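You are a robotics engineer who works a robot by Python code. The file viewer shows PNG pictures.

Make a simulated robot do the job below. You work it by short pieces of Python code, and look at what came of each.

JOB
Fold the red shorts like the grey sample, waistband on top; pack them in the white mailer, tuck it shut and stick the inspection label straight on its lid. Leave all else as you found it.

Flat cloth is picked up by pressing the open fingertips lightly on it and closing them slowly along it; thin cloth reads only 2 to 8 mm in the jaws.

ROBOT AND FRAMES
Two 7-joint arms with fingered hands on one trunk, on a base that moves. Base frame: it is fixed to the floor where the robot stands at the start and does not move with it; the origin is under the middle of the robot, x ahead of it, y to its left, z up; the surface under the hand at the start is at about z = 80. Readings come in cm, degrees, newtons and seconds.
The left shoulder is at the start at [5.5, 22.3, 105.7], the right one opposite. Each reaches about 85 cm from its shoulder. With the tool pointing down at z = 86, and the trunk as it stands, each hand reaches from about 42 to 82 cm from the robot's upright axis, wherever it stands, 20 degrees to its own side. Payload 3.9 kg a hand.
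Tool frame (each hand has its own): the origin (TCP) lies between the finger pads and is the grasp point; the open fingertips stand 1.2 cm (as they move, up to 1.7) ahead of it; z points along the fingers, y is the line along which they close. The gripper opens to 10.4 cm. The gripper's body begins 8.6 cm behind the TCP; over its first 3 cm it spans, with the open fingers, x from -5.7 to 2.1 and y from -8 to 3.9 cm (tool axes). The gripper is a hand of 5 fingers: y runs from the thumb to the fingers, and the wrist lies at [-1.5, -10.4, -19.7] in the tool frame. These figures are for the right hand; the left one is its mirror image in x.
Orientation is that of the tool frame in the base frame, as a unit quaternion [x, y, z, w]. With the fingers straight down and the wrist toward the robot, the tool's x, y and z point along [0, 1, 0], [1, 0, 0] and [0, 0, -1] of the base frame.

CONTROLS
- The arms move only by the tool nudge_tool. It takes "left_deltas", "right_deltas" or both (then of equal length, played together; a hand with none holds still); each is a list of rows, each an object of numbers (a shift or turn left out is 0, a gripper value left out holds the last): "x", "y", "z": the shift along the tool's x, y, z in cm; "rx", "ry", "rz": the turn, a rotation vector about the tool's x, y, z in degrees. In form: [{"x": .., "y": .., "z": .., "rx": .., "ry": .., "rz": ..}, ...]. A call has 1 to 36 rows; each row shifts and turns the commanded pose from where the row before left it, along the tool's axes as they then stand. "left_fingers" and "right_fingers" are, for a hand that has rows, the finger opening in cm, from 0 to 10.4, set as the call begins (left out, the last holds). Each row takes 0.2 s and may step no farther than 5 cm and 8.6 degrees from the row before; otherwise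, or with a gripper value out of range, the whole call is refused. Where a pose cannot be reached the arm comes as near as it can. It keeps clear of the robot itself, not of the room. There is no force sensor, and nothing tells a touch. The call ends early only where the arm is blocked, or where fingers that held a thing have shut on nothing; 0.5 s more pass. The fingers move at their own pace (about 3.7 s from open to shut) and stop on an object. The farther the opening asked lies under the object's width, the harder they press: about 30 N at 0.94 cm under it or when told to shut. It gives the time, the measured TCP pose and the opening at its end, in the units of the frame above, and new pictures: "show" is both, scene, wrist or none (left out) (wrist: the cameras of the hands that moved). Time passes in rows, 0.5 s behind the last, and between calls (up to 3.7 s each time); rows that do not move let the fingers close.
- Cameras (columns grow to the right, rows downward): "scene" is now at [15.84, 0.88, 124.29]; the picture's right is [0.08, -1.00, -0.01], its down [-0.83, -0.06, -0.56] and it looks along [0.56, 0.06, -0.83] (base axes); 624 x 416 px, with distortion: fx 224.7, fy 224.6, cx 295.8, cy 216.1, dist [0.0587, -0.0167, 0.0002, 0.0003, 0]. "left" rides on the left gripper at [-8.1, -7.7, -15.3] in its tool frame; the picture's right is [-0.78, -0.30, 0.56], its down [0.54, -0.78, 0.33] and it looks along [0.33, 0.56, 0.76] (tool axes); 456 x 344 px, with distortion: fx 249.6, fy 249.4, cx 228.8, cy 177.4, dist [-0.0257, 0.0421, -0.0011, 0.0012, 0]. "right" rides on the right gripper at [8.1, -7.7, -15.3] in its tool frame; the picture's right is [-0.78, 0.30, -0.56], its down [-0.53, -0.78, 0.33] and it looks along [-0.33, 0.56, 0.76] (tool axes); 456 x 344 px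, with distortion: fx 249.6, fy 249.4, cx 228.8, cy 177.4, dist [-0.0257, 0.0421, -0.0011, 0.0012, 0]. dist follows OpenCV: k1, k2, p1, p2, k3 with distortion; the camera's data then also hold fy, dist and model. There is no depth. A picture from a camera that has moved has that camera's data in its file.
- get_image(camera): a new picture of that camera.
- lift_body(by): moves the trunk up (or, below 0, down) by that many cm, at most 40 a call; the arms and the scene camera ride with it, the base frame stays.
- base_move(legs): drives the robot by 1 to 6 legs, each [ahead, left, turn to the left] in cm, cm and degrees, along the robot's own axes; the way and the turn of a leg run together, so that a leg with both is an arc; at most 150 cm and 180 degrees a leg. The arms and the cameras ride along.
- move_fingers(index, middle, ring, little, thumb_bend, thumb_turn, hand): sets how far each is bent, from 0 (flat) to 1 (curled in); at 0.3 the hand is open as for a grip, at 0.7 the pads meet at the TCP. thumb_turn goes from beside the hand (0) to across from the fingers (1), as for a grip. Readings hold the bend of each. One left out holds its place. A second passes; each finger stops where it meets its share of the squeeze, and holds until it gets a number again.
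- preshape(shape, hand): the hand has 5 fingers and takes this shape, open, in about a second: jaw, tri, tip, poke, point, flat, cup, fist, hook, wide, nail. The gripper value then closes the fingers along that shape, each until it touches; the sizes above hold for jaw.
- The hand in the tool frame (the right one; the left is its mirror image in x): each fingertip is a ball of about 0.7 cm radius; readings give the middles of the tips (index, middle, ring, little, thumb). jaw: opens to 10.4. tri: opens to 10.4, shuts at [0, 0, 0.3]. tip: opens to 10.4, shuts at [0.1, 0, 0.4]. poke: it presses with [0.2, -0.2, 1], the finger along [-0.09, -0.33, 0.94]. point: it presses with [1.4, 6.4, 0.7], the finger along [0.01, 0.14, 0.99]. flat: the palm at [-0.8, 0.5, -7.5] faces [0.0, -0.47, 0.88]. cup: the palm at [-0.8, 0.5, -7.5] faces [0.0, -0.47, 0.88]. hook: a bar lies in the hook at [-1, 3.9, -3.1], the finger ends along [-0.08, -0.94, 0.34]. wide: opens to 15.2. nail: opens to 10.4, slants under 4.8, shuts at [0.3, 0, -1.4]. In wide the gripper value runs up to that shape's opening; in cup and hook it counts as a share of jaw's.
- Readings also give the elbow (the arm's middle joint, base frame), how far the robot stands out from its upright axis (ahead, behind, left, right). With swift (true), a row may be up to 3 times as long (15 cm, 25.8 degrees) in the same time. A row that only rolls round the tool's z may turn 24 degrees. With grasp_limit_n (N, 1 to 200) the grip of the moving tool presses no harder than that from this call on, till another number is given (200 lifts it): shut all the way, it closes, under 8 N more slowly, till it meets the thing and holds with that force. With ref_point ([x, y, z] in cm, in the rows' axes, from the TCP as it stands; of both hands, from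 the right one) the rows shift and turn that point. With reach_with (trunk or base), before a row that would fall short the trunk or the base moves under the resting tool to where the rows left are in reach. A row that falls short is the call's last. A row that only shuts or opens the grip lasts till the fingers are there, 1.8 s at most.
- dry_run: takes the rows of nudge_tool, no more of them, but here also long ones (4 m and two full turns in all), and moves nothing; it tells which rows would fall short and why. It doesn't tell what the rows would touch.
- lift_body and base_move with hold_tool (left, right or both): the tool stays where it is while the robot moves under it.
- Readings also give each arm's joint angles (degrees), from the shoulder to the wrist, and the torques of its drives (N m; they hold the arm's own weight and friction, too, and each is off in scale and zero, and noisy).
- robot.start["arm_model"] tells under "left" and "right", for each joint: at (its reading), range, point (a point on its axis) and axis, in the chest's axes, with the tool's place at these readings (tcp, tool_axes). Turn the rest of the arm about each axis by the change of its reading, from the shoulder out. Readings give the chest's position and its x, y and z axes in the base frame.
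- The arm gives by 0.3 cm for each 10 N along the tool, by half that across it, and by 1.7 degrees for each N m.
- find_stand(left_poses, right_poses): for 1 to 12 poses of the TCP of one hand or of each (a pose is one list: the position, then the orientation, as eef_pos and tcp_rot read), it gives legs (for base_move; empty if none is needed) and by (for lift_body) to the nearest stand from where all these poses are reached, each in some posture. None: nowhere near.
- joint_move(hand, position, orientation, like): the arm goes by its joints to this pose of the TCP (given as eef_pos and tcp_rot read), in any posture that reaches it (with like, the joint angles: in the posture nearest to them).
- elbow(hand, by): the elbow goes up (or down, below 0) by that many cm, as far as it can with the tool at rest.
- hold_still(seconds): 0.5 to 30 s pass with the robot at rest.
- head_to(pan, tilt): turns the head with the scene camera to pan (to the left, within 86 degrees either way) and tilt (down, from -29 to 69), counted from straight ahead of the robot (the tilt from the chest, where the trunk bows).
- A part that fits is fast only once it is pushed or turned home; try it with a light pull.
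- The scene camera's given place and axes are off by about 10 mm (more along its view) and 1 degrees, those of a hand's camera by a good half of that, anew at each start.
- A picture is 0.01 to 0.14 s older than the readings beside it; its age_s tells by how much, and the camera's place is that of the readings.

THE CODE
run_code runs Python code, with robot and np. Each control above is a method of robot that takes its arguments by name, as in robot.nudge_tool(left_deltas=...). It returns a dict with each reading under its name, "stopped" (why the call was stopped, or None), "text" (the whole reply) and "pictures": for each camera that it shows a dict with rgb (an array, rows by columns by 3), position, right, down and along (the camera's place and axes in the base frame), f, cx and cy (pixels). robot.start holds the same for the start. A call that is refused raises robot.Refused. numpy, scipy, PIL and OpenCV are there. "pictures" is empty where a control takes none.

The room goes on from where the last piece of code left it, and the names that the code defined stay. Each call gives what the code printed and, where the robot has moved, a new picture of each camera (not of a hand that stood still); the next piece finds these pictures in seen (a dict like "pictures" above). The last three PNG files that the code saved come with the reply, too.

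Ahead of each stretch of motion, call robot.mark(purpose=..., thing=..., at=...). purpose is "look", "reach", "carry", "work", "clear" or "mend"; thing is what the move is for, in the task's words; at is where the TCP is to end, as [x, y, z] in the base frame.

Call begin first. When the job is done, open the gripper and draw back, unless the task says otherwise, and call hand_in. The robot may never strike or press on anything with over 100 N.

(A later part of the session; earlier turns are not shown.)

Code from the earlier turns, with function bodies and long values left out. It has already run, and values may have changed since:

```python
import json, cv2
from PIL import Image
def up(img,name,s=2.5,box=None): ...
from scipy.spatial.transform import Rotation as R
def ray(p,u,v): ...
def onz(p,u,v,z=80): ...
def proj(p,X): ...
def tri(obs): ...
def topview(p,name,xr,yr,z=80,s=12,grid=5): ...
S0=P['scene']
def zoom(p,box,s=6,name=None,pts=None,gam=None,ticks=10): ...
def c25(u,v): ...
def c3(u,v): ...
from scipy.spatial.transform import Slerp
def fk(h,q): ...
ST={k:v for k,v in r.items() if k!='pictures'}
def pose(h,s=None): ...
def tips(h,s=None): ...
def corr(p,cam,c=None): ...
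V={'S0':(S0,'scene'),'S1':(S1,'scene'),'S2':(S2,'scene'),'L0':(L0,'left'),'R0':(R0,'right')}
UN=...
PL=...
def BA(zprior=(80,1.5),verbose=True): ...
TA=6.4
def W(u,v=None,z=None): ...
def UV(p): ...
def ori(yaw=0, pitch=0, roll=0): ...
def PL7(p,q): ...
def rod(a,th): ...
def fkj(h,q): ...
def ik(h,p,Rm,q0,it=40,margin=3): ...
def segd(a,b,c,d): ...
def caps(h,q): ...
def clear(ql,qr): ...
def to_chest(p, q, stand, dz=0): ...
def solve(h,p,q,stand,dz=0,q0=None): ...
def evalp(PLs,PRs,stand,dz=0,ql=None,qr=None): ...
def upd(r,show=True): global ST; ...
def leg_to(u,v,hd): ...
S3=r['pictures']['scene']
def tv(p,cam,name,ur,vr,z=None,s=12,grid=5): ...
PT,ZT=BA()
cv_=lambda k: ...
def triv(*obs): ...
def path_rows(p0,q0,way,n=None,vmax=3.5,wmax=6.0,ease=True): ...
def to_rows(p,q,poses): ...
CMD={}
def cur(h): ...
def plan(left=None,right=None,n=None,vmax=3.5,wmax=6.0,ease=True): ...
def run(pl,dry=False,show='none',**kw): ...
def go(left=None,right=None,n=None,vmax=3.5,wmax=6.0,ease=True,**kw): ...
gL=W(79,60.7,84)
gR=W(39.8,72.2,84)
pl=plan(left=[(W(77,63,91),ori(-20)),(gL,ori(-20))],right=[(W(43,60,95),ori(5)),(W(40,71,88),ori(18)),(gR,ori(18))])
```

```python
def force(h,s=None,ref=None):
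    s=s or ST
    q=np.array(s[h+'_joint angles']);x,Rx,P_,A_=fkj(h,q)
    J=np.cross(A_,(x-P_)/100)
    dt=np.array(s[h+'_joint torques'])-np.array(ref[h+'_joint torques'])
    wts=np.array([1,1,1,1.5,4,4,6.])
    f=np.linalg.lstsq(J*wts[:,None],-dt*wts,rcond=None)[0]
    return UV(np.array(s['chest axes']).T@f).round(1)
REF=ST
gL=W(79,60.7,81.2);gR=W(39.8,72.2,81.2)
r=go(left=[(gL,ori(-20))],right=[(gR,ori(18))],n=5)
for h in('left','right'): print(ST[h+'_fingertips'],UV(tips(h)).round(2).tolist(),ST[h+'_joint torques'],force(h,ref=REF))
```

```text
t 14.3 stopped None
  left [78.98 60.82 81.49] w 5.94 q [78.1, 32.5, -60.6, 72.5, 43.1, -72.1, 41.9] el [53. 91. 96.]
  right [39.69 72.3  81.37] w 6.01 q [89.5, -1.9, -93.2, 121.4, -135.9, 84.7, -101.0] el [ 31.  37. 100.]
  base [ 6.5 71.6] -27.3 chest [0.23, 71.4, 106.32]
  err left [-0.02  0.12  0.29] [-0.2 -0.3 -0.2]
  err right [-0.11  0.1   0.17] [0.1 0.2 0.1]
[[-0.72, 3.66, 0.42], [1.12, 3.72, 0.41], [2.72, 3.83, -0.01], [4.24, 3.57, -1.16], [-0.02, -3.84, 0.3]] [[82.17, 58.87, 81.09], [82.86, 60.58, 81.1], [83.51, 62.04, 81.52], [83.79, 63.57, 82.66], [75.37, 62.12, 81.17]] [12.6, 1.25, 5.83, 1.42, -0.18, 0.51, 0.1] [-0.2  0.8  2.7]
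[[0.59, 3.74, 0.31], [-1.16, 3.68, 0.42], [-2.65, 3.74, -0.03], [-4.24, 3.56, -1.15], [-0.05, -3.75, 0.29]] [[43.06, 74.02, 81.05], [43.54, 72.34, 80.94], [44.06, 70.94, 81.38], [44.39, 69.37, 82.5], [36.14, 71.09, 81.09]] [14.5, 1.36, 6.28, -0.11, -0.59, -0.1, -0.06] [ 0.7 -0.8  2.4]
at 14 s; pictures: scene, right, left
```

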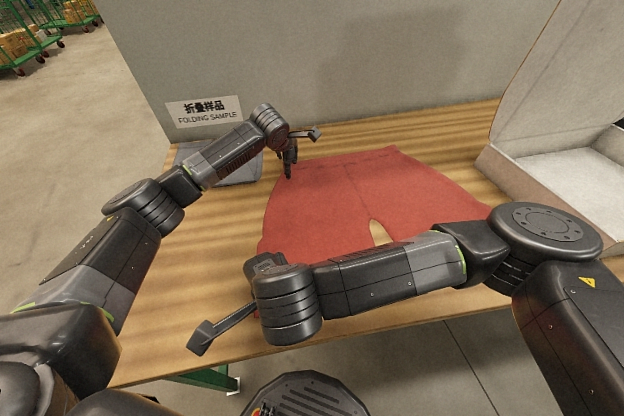

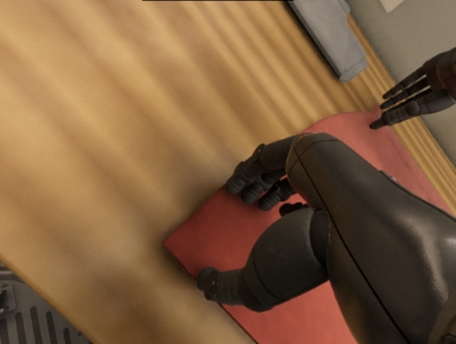

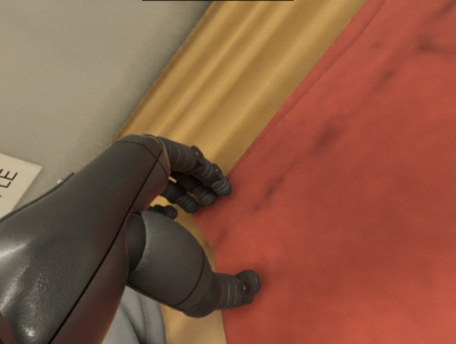

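```python
REF=ST
gL=W(79,60.7,80.8);gR=W(39.8,72.2,80.8)
r=go(left=[(gL,ori(-20))],right=[(gR,ori(18))],n=2)
for h in('left','right'): print(ST[h+'_fingertips'],UV(tips(h)).round(2).tolist(),ST[h+'_joint torques'],force(h,ref=REF))
```

```text
t 15.1 stopped None
  left [78.99 60.79 81.4 ] w 5.91 q [77.8, 32.6, -60.5, 72.6, 42.8, -71.6, 42.0] el [53. 91. 96.]
  right [39.7  72.31 81.33] w 5.97 q [89.4, -1.9, -93.3, 121.1, -135.9, 84.5, -101.1] el [ 31.  37. 100.]
  base [ 6.5 71.6] -27.3 chest [0.11, 71.4, 106.33]
  err left [-0.01  0.09  0.6 ] [-0.4 -0.6 -0.2]
  err right [-0.1   0.11  0.53] [0.3 0.2 0.1]
[[-0.72, 3.66, 0.42], [1.12, 3.72, 0.41], [2.72, 3.83, -0.01], [4.24, 3.57, -1.16], [-0.02, -3.84, 0.3]] [[82.18, 58.85, 81.03], [82.87, 60.56, 81.03], [83.52, 62.02, 81.44], [83.79, 63.55, 82.58], [75.38, 62.1, 81.05]] [9.64, 2.0, 4.34, 1.36, 0.33, 0.12, 0.19] [ 1.3 -0.1  3.8]
[[0.59, 3.74, 0.31], [-1.16, 3.68, 0.42], [-2.65, 3.74, -0.03], [-4.24, 3.56, -1.15], [-0.05, -3.75, 0.29]] [[43.07, 74.03, 81.02], [43.55, 72.35, 80.9], [44.08, 70.95, 81.34], [44.4, 69.37, 82.45], [36.15, 71.09, 81.05]] [13.1, 0.8, 3.14, -0.66, -0.07, 0.19, -0.1] [-0.7 -0.4  7.5]
at 15 s; pictures: scene
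```

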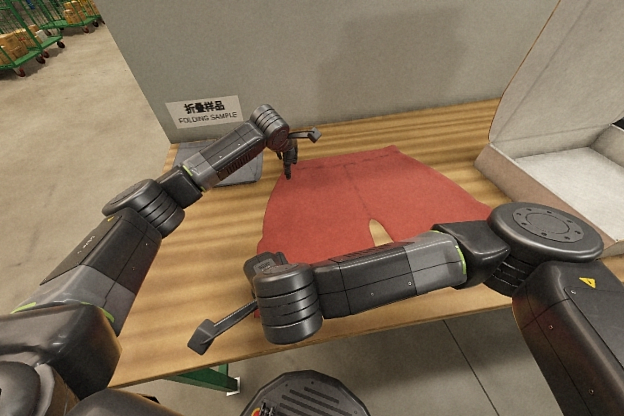

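```python
gL=W(79-2.07,60.7+0.75,80.95);gR=W(39.8+2.09,72.2+0.68,80.95)
robot.mark(purpose='work',thing='pinch the left edge of the red shorts',at=list(gL))
pl=plan(left=[(gL,ori(-20))],right=[(gR,ori(18))],n=11,ease=False)
for h in pl: pl[h]+=[pl[h][-1]]*2
r=run(pl,left_fingers=0,right_fingers=0)
for h in('left','right'): print(ST[h+'_fingertips'],ST[h+'_joint torques'],force(h,ref=REF))
def wr(name='a.png',s=2,cams=('left','right')):
    Image.fromarray(np.hstack([cv2.resize(robot.get_image(camera=c)['pictures'][c]['rgb'],None,fx=s,fy=s,interpolation=cv2.INTER_CUBIC) for c in cams])).save(name)
wr()
```

```text
t 18.1 stopped None
  left [76.94 61.41 81.52] w 0.0 q [76.3, 35.1, -60.0, 79.1, 42.6, -74.2, 44.8] el [53. 92. 96.]
  right [41.84 72.99 81.4 ] w 0.79 q [89.9, -3.3, -92.8, 116.3, -134.8, 82.2, -103.8] el [ 32.  38. 100.]
  base [ 6.5 71.6] -27.3 chest [0.12, 71.37, 106.32]
  err left [ 0.01 -0.04  0.57] [-0.4 -0.3 -0.3]
  err right [-0.05  0.11  0.45] [0.1 0.2 0.1]
[[-0.61, 0.34, 0.38], [1.04, 0.2, 0.37], [2.67, -0.01, 0.02], [4.22, 4.33, -1.32], [-0.03, -1.56, 0.36]] [9.71, 2.65, 3.8, 0.26, 0.07, -0.1, 0.04] [ 0.  -1.4  4.8]
[[0.6, 0.07, 0.34], [-1.11, 0.27, 0.54], [-2.69, 0.01, 0.18], [-4.32, 4.26, -1.31], [-0.03, -2.7, 0.47]] [13.22, 0.83, 3.52, -0.4, -0.11, 0.03, 0.03] [-0.4 -1.   6.5]
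at 18 s; pictures: scene, right, left, a.png
```

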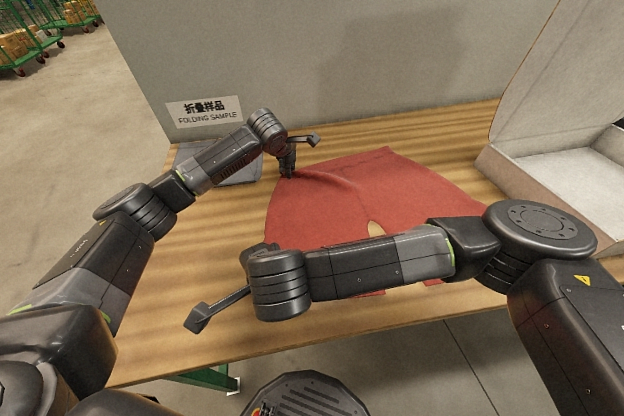

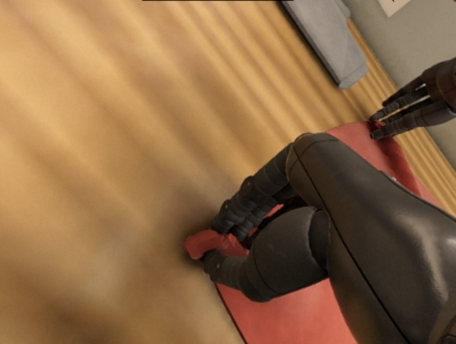

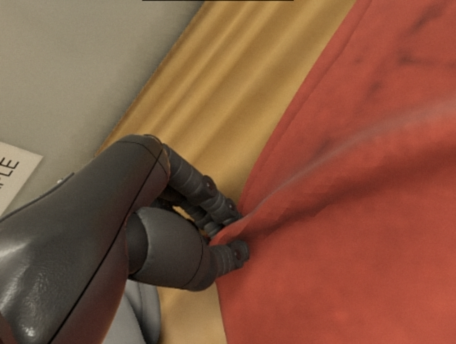

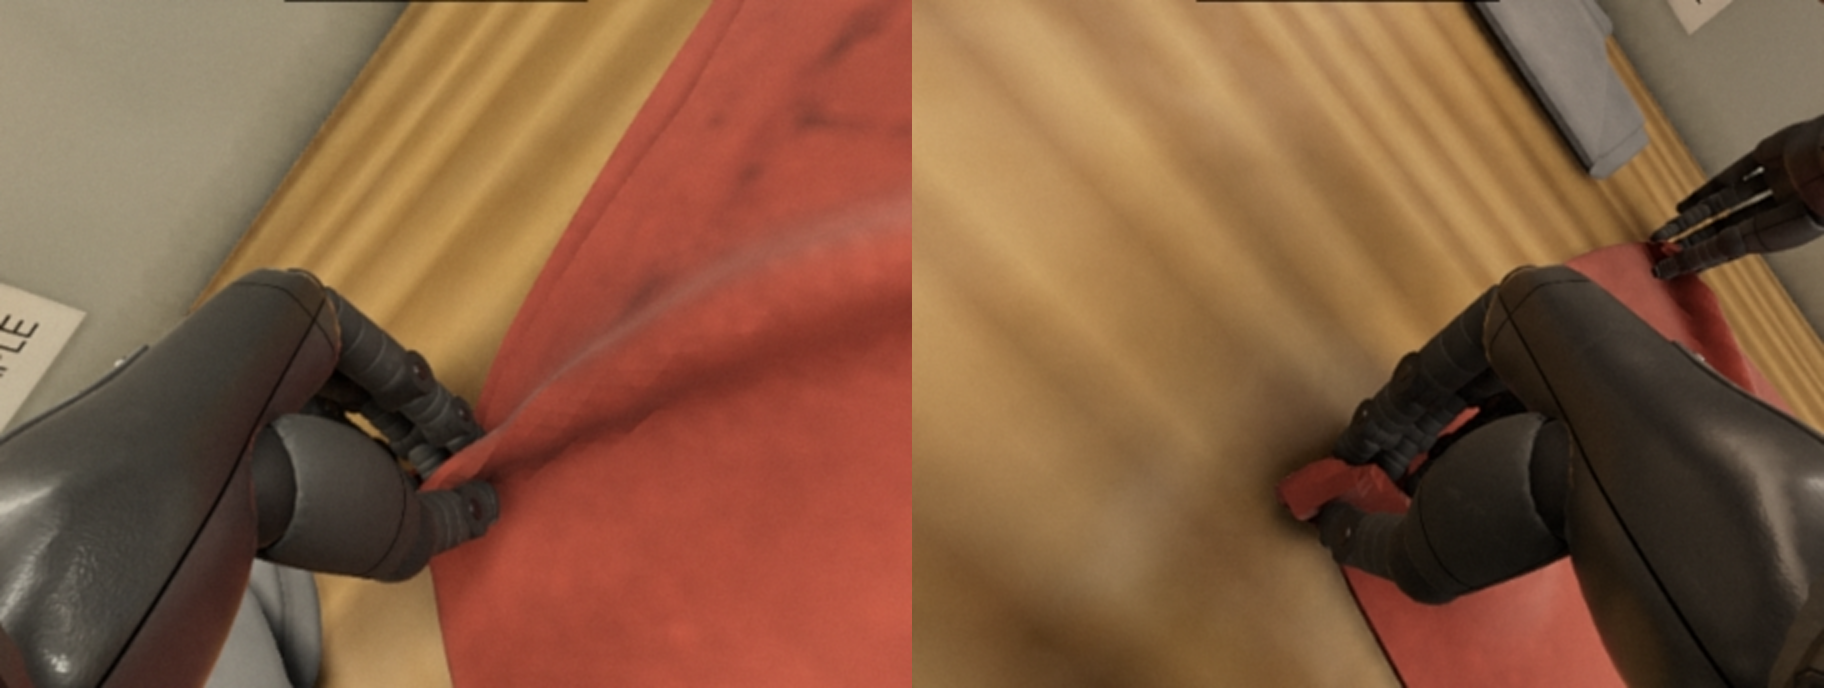

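```python
aL=W(76.9,53.2,89.5);aR=W(41.9,55.5,98)
pl=plan(left=[(W(76.9,60.3,83.3),ori(-20)),(aL,ori(-20))],right=[(W(41.9,70.5,84.5),ori(18)),(aR,ori(18))],n=12)
d=run(pl,dry=True)
if 'every row' in d['text']:
    robot.mark(purpose='work',thing='fold the red shorts lengthwise',at=list(aL))
    r=run(pl)
    wr()
```

```text
12 rows: every row is in reach
left fingertips at the last pose, as now bent (base frame): [[70.6, 60.9, 89.3], [70.9, 62.5, 89.4], [71.0, 64.2, 89.6], [75.1, 64.7, 90.7], [69.3, 61.8, 89.4]]
right fingertips at the last pose, as now bent (base frame): [[35.2, 60.5, 97.7], [35.7, 58.8, 97.8], [36.3, 57.4, 98.1], [40.6, 57.6, 99.2], [34.1, 59.4, 98.0]]
t 22.4 stopped None
  left [76.87 53.26 89.61] w 0.0 q [87.5, 21.1, -59.5, 66.0, 42.6, -81.7, 43.4] el [ 54.  84. 100.]
  right [41.77 55.61 98.01] w 0.0 q [103.3, 26.5, -68.9, 124.1, -103.4, 84.5, -127.7] el [ 22.  24. 109.]
  base [ 6.5 71.6] -27.3 chest [0.28, 71.25, 106.33]
  err left [-0.03  0.06  0.11] [-0.2  0.   0.2]
  err right [-0.13  0.11  0.01] [-0.3  0.   0.3]
at 23 s; pictures: scene, right, left, a.png
```

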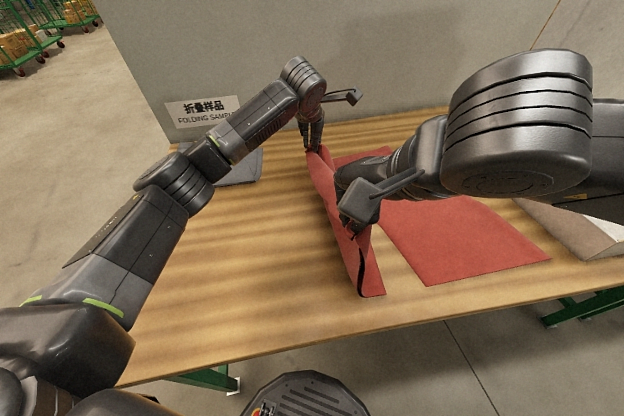

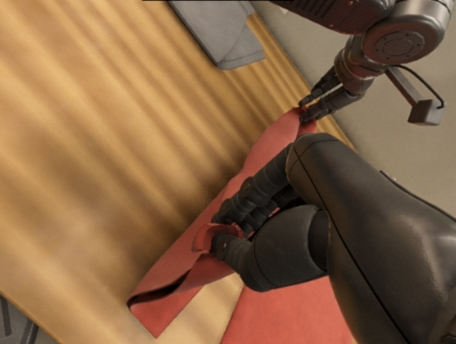

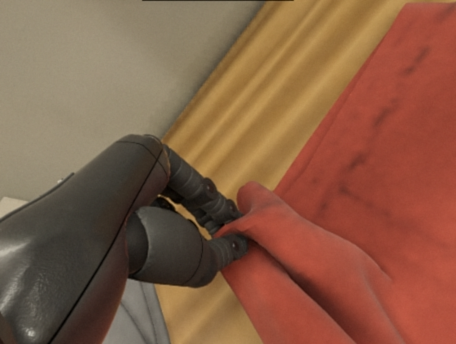

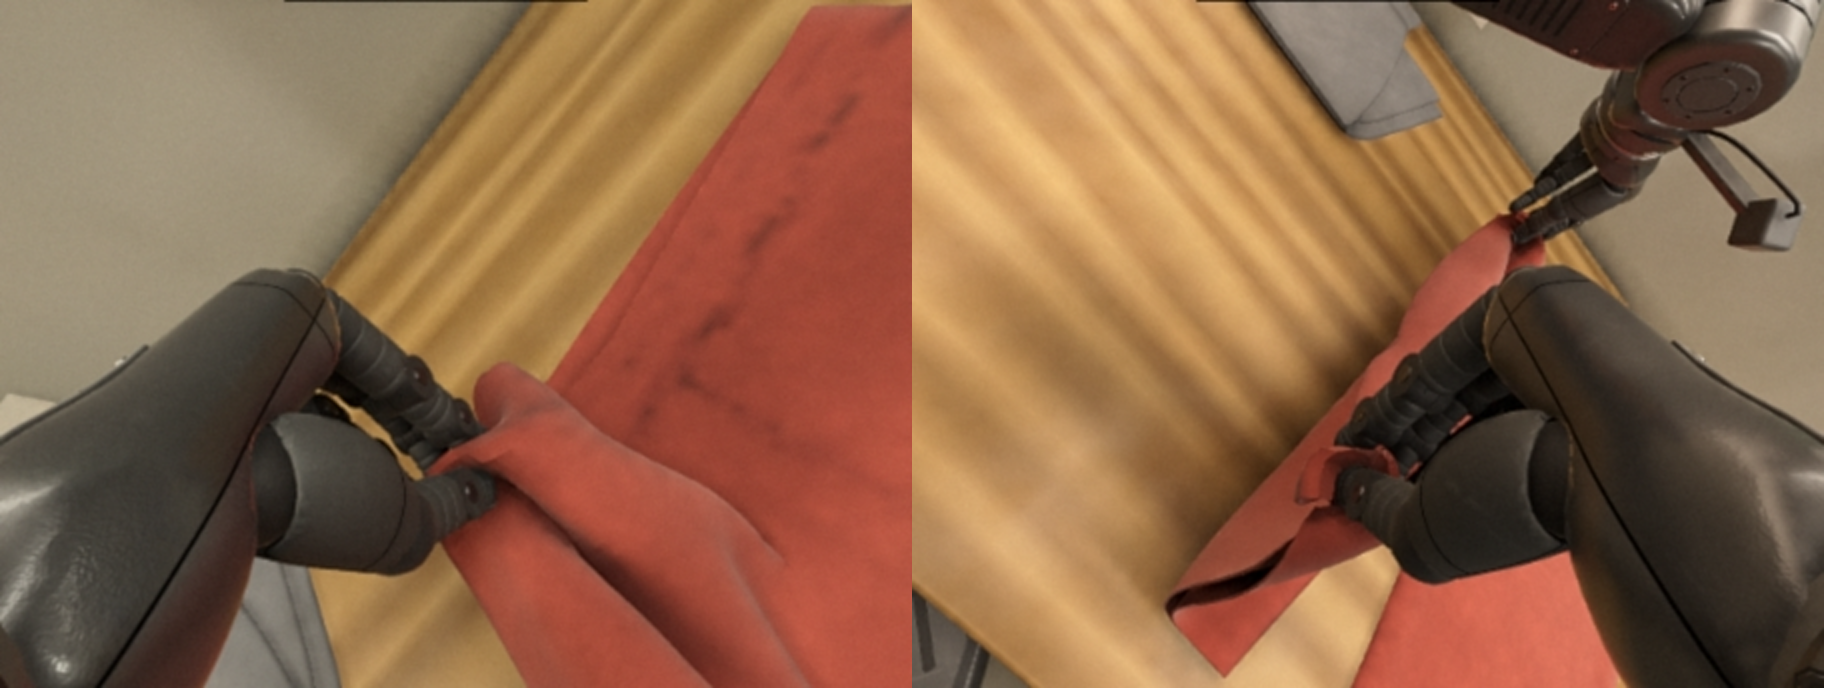

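```python
S4=seen['scene'];L4=seen['left'];R4=seen['right']
zoom(S4,(270,110,470,310),6,'a.png',gam=1)
tv(L4,'left','b.png',(55,95),(15,70),s=20)
tv(S4,'scene','c.png',(25,95),(0,80))
```

```text
at 23 s; pictures: a.png, b.png, c.png
```

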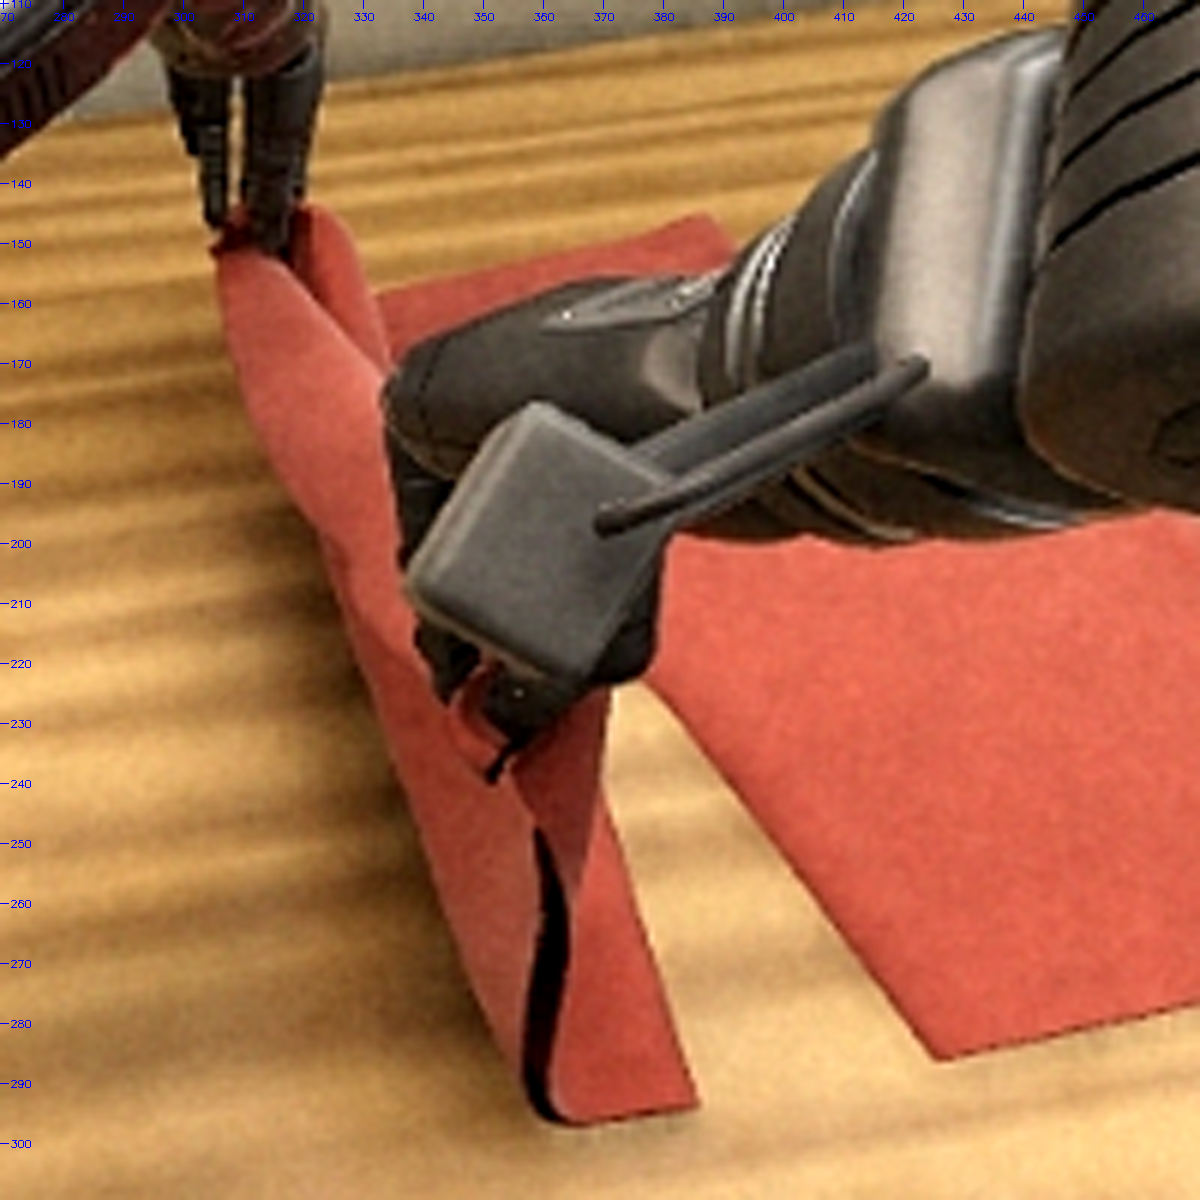

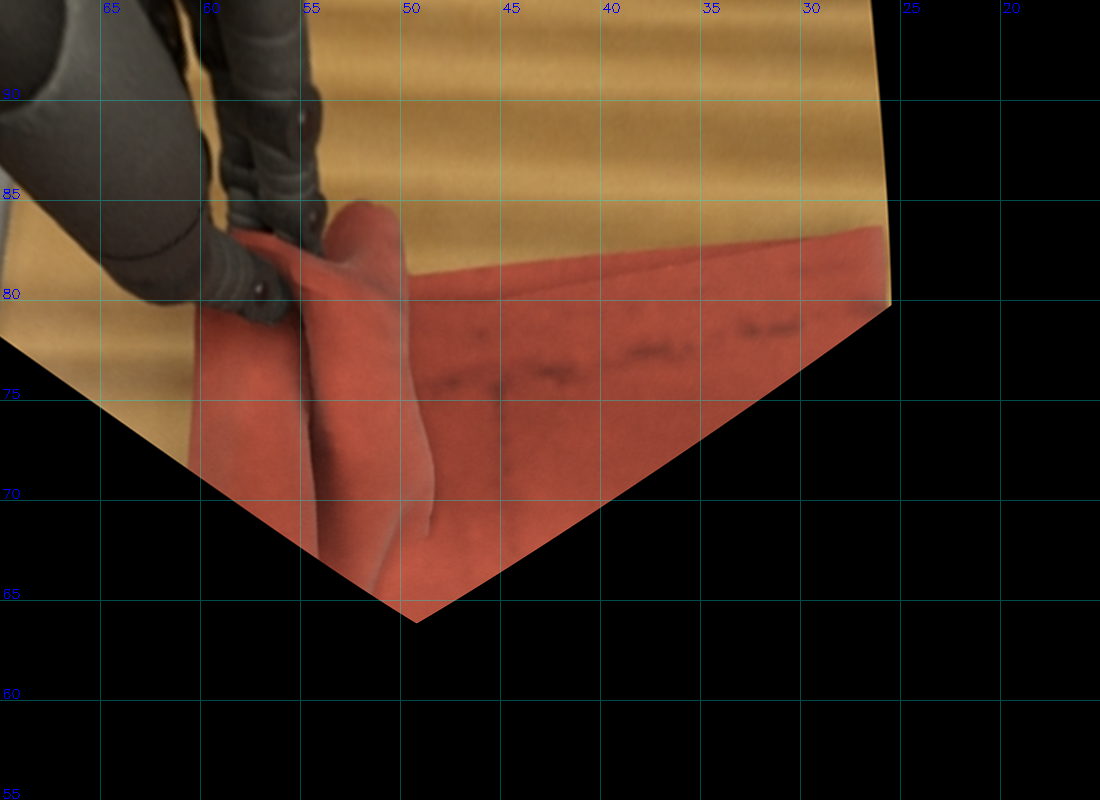

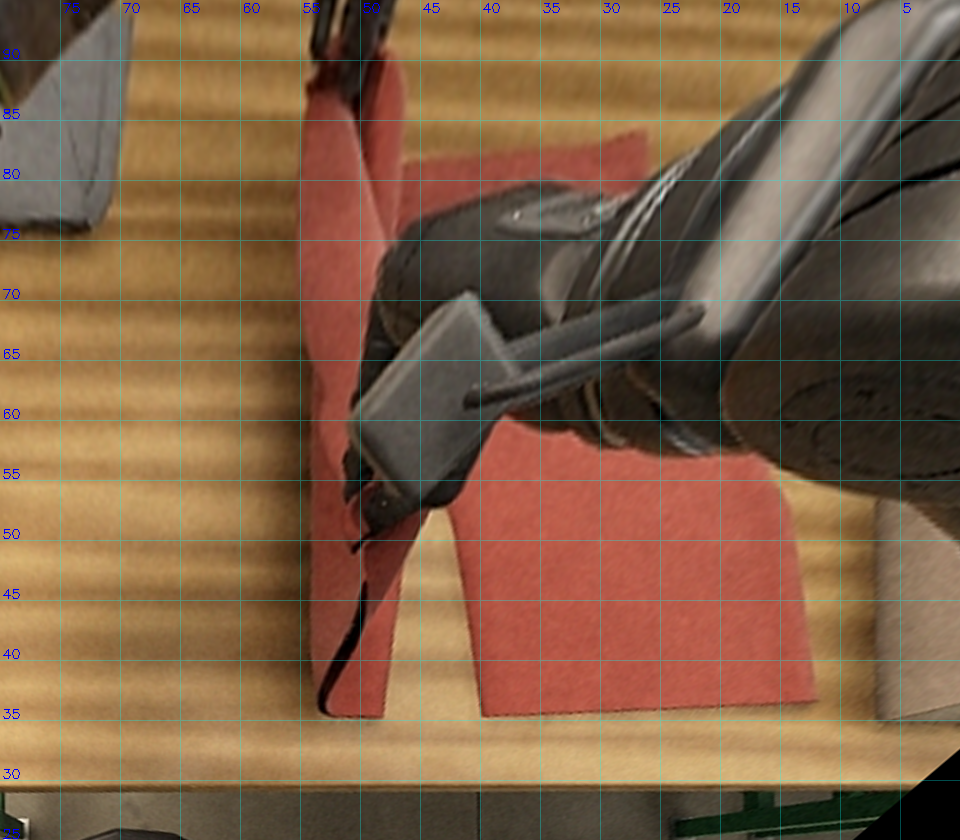

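```python
robot.mark(purpose='work',thing='fold the red shorts lengthwise',at=list(W(76.9,32.5,91.5)))
r=go(left=[(W(77.2,51.2,91.7),ori(-20))],right=[(W(41.9,51.5,101),ori(18))],n=4)
b=ST['robot x, y, heading'];bu=UV([b[0],b[1],0])
r=upd(robot.base_move(legs=[leg_to(bu[0],bu[1]-18.5,b[2]-TA)]));CMD.clear()
S5=r['pictures']['scene'];up(S5['rgb'],'b.png',2.5)
wr()
```

```text
t 23.8 stopped None
  left [77.15 51.25 91.83] w 0.0 q [90.9, 16.8, -59.2, 59.8, 42.7, -82.2, 41.7] el [ 53.  81. 102.]
  right [ 41.77  51.6  101.04] w 0.0 q [104.8, 32.1, -64.9, 121.4, -97.3, 85.2, -135.4] el [ 19.  22. 110.]
  base [ 6.5 71.6] -27.3 chest [0.27, 71.22, 106.33]
  err left [-0.05  0.05  0.13] [-0.1  0.1  0.2]
  err right [-0.13  0.1   0.04] [-0.3  0.   0.3]
t 25.8 stopped None
  left [77.18 32.76 91.76] w 0.0 q [90.8, 16.8, -59.2, 60.0, 42.7, -82.2, 41.7] el [ 54.  63. 102.]
  right [ 41.86  33.19 100.97] w 0.0 q [104.8, 32.1, -64.9, 121.4, -97.3, 85.2, -135.3] el [ 19.   4. 110.]
  base [ 6.6 53.4] -27.2 chest [2.43, 52.99, 106.33]
at 27 s; pictures: scene, right, left, b.png, a.png
```

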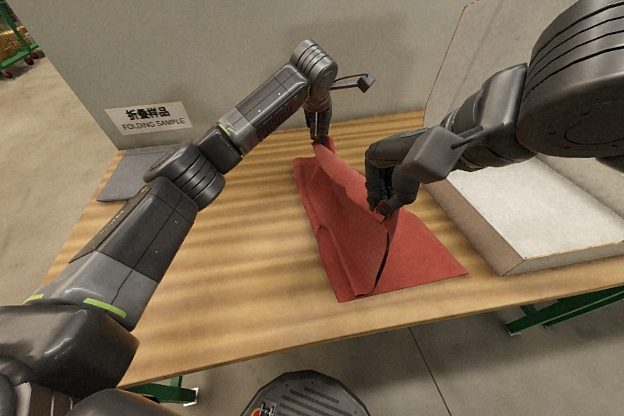

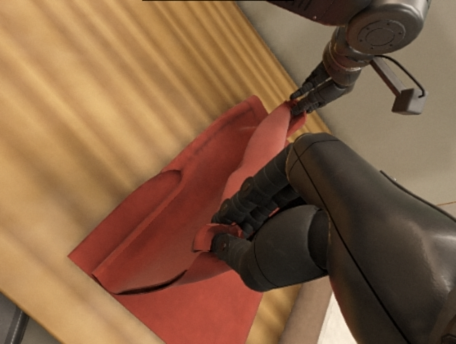

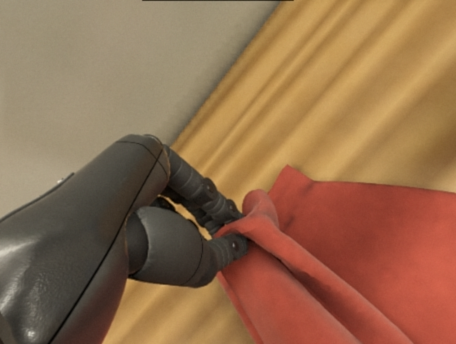

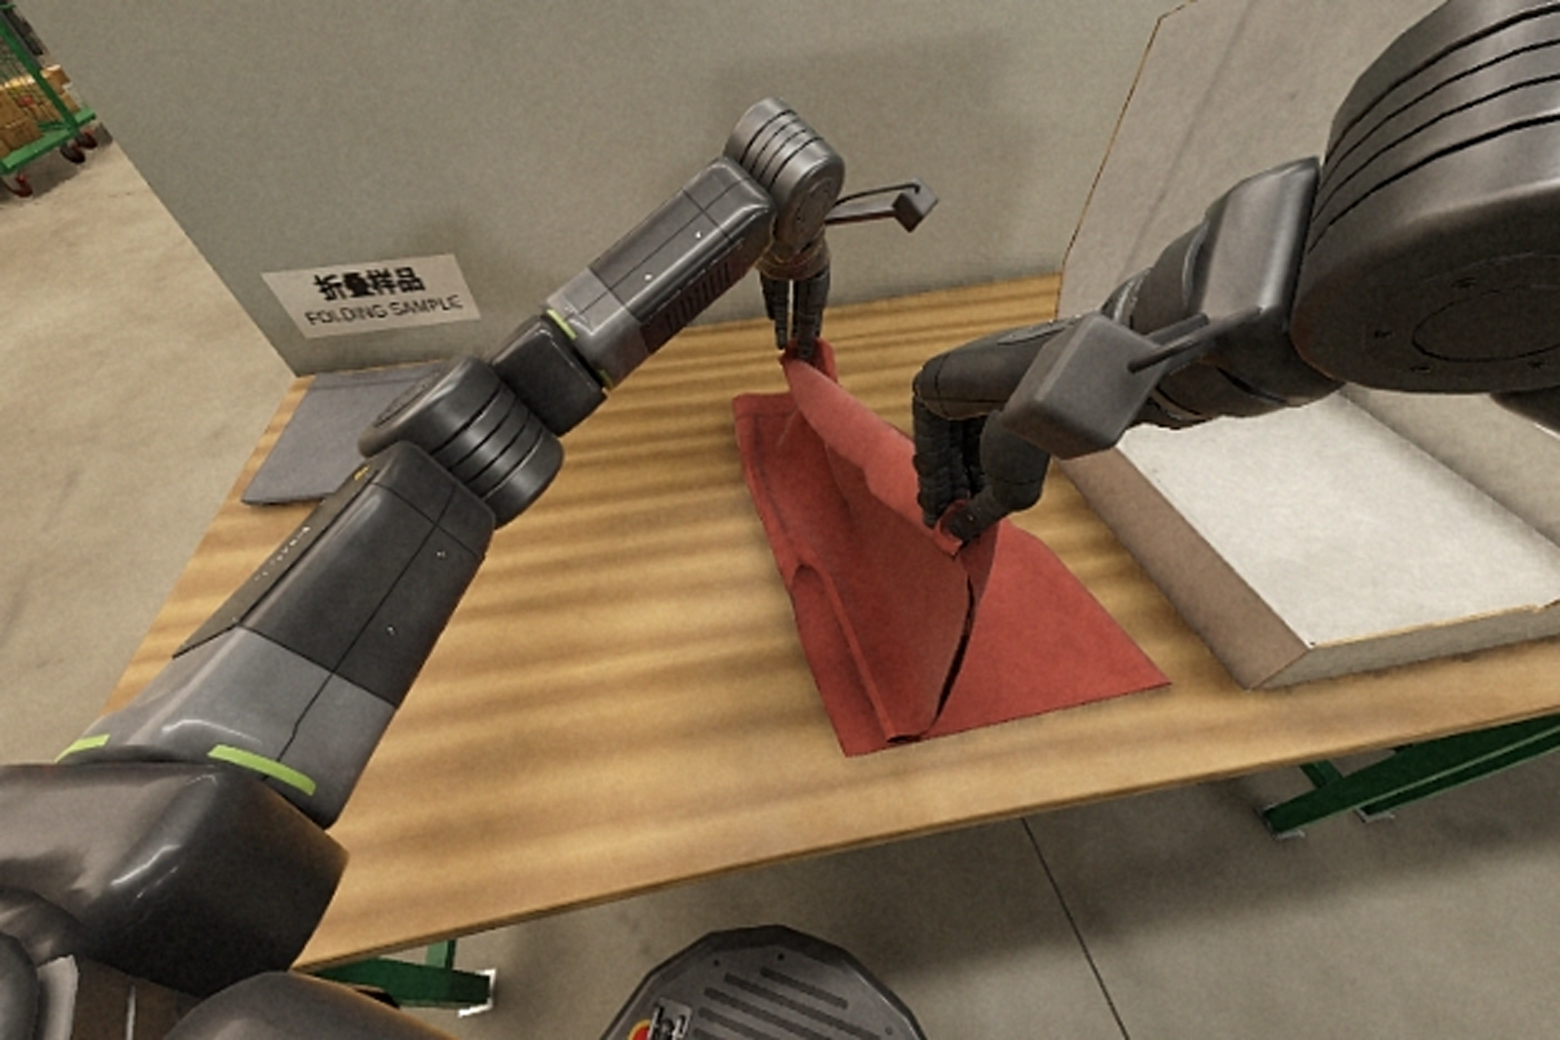

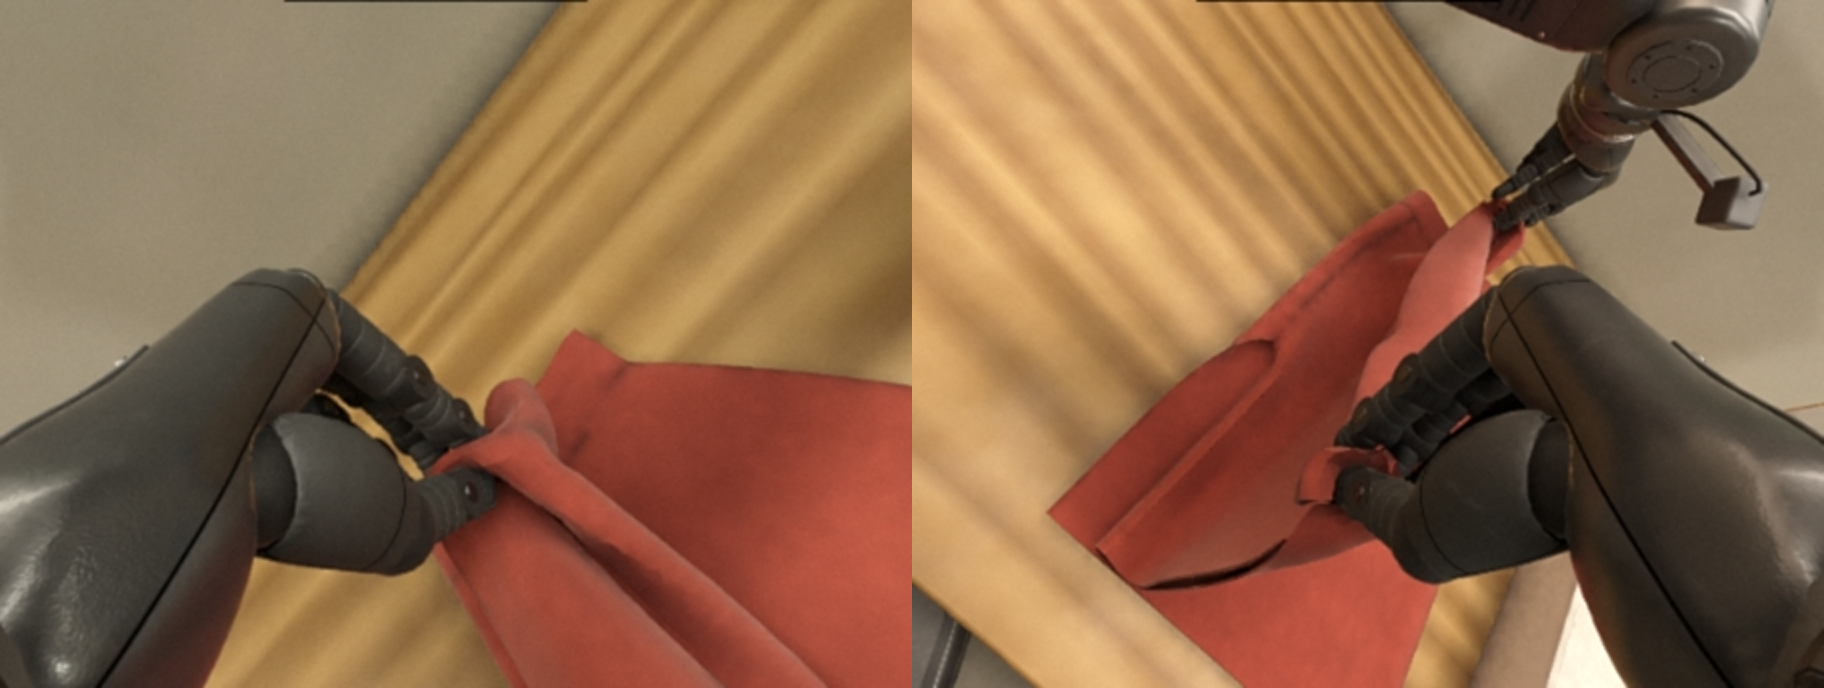

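```python
L5=seen['left'];R5=seen['right']
tv(S5,'scene','a.png',(25,95),(0,60),s=16)
tv(R5,'right','b.png',(25,95),(0,60),s=16)
zoom(S5,(280,120,480,320),6,'c.png',gam=1)
V.update({'S5':(S5,'scene'),'L5':(L5,'left'),'R5':(R5,'right')})
print('waistR',UV(onz(cv_('L5'),288,165,80.8)))
print('top leg inner hem',triv(('S5',c25(890,739)),('R5',((1097-912)/2,548/2))))
print('fold waist',triv(('S5',c25(737,397)),('R5',((1421-912)/2,191/2))))
print('crotch',triv(('S5',c25(802,566)),('R5',((1271-912)/2,342/2))))
```

```text
waistR [83.35437232 25.73318872 80.8       ]
top leg inner hem (array([35.7, 36.1, 81.8]), [0.04, 0.04])
fold waist (array([81. , 40.6, 83.1]), [0.05, 0.05])
crotch (array([54.1, 38.6, 81.4]), [0.06, 0.06])
at 27 s; pictures: a.png, b.png, c.png
```

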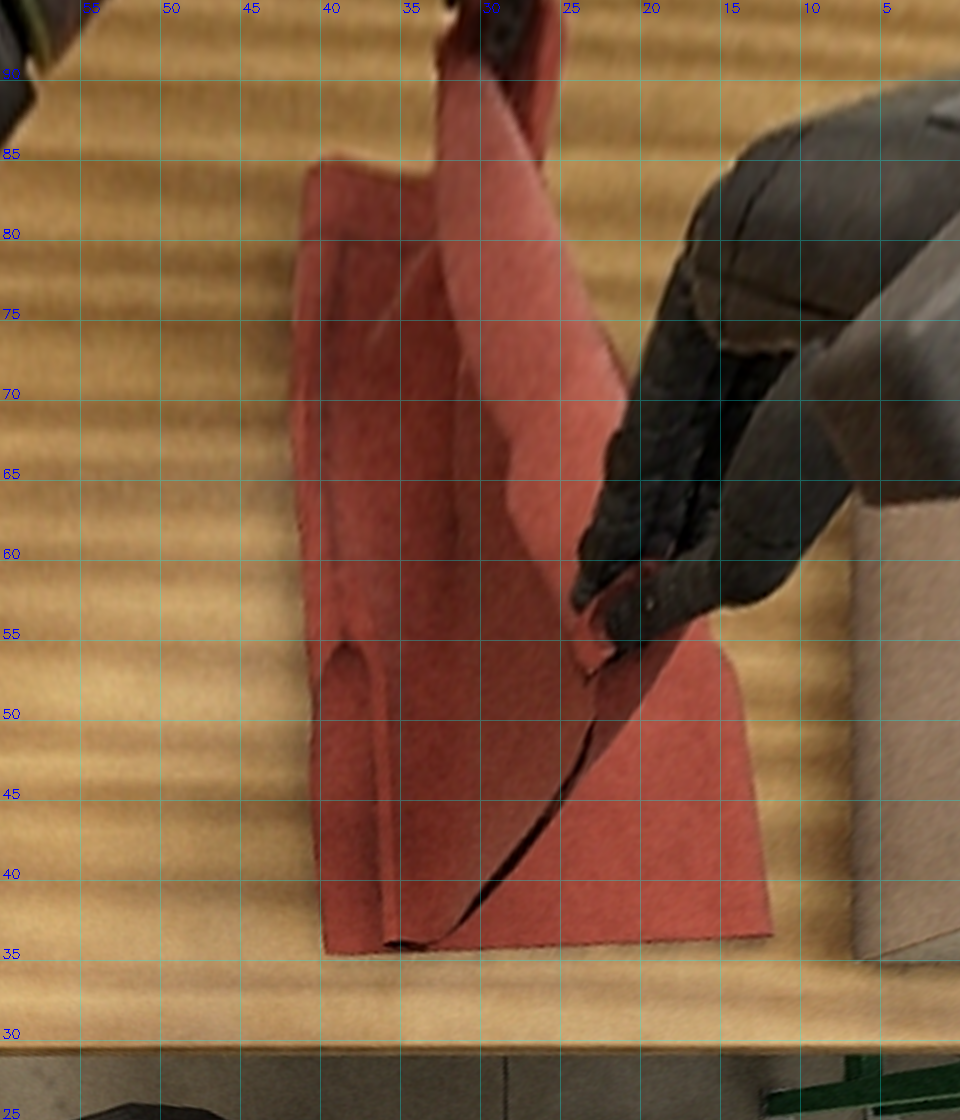

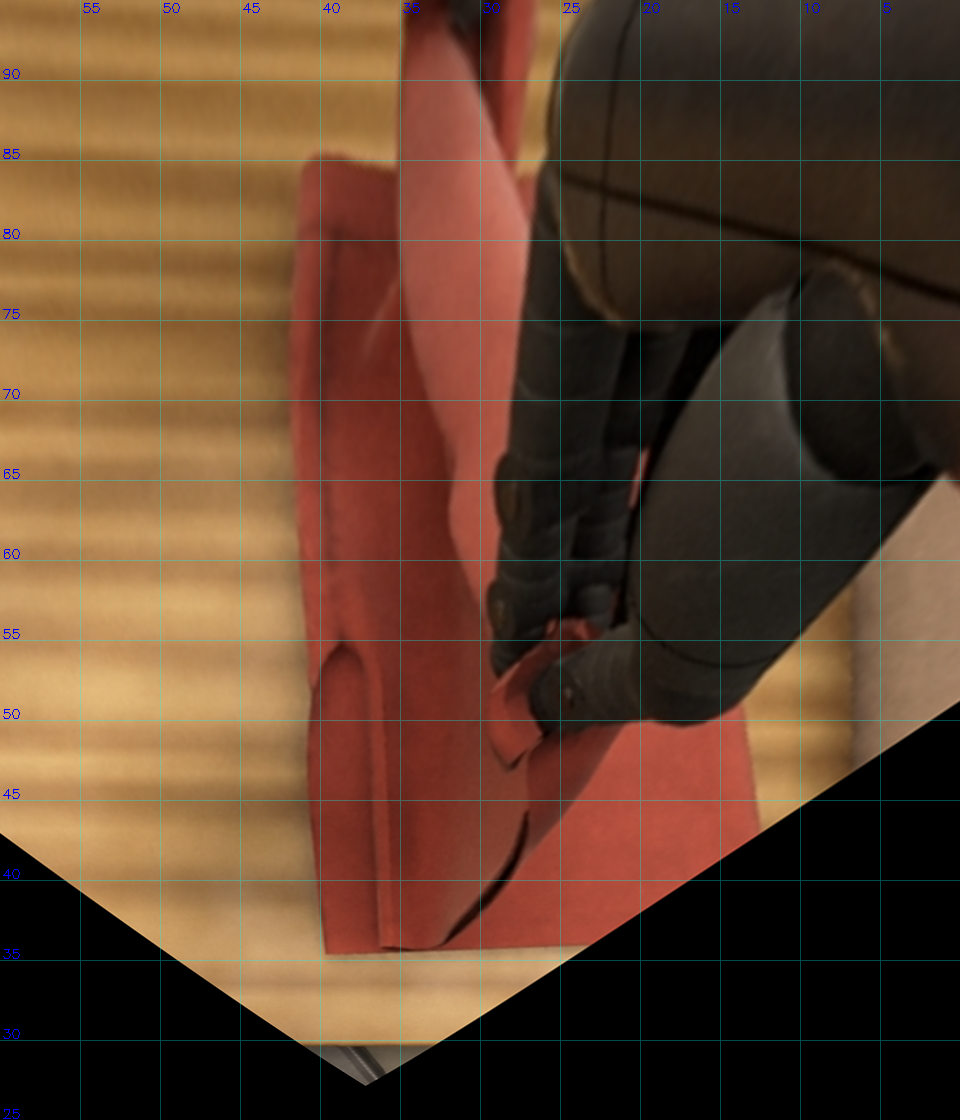

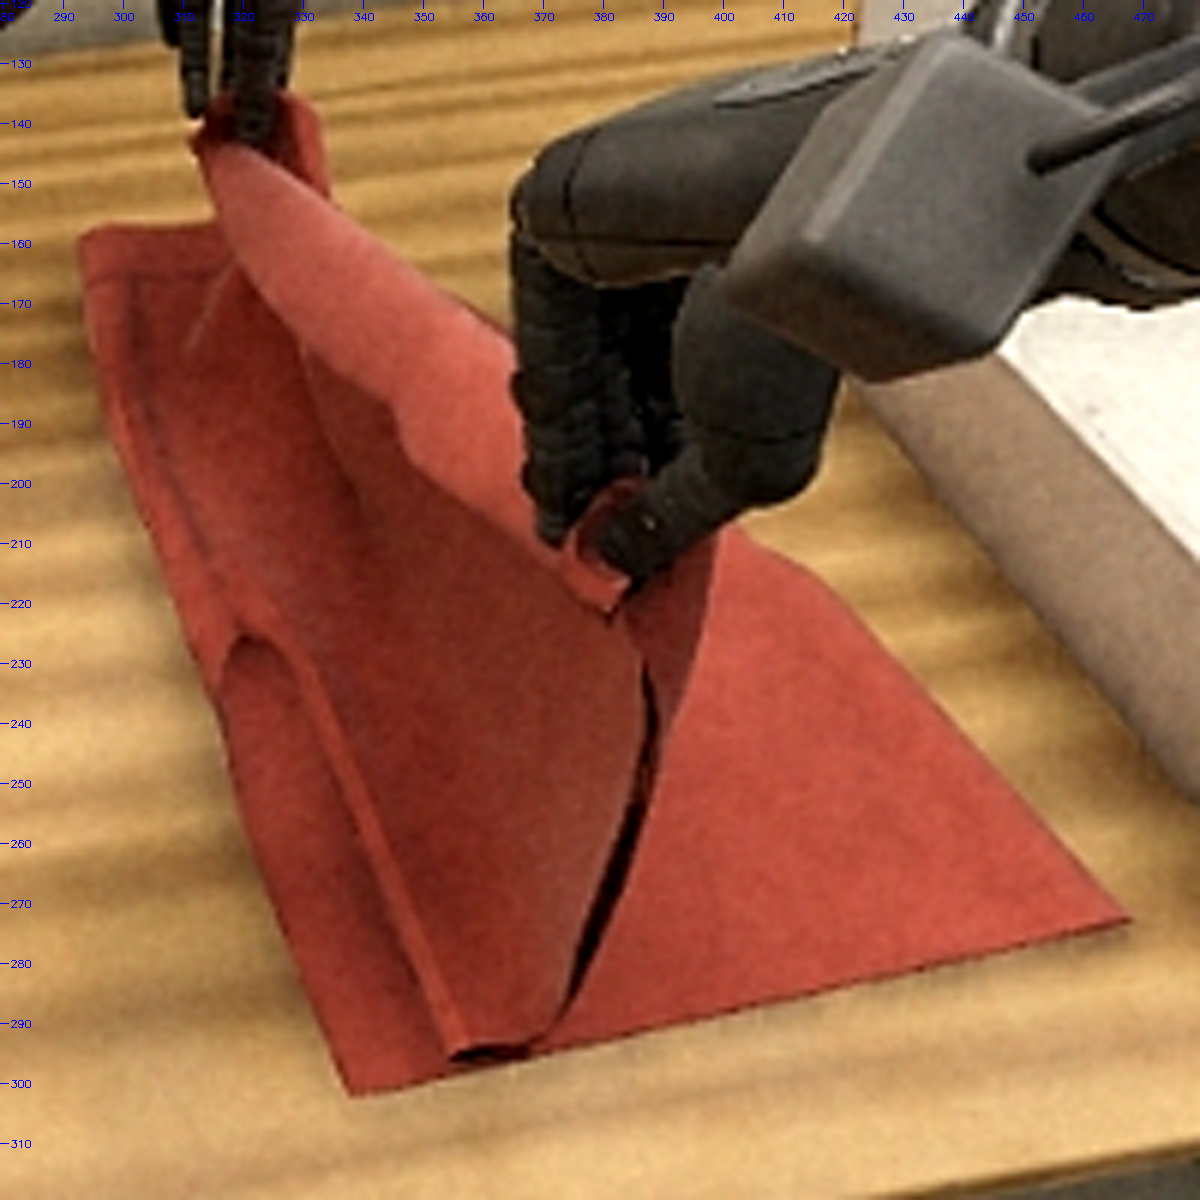

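```python
aL=W(77.2,42.5,93.5);aR=W(41.9,40,103.3)
robot.mark(purpose='mend',thing='bring the fold of the red shorts onto the centre seam',at=list(aL))
r=go(left=[(W(77.2,36,93),ori(-20)),(aL,ori(-20))],right=[(W(41.9,35,103.2),ori(18)),(aR,ori(18))],n=7)
def snap(k,cams=('scene','left','right')):
    for c in cams: V[c[0].upper()+str(k)]=(robot.get_image(camera=c)['pictures'][c],c)
snap(6)
tv(*V['S6'],'a.png',(25,95),(0,60),s=16)
tv(*V['R6'],'b.png',(25,95),(0,60),s=16)
zoom(V['S6'][0],(260,110,480,320),5,'c.png',gam=1);
```

```text
t 28.4 stopped None
  left [77.18 42.64 93.53] w 0.0 q [87.1, 32.1, -54.3, 77.2, 46.7, -87.6, 40.0] el [ 54.  72. 101.]
  right [ 41.98  40.13 103.26] w 0.0 q [110.3, 20.3, -65.8, 118.4, -97.4, 88.0, -125.9] el [ 24.   8. 113.]
  base [ 6.6 53.4] -27.2 chest [2.43, 53.16, 106.33]
  err left [-0.02  0.14  0.03] [-0.2  0.   0.2]
  err right [ 0.08  0.13 -0.04] [-0.3  0.   0.1]
at 29 s; pictures: scene, right, left, a.png, b.png, c.png
```

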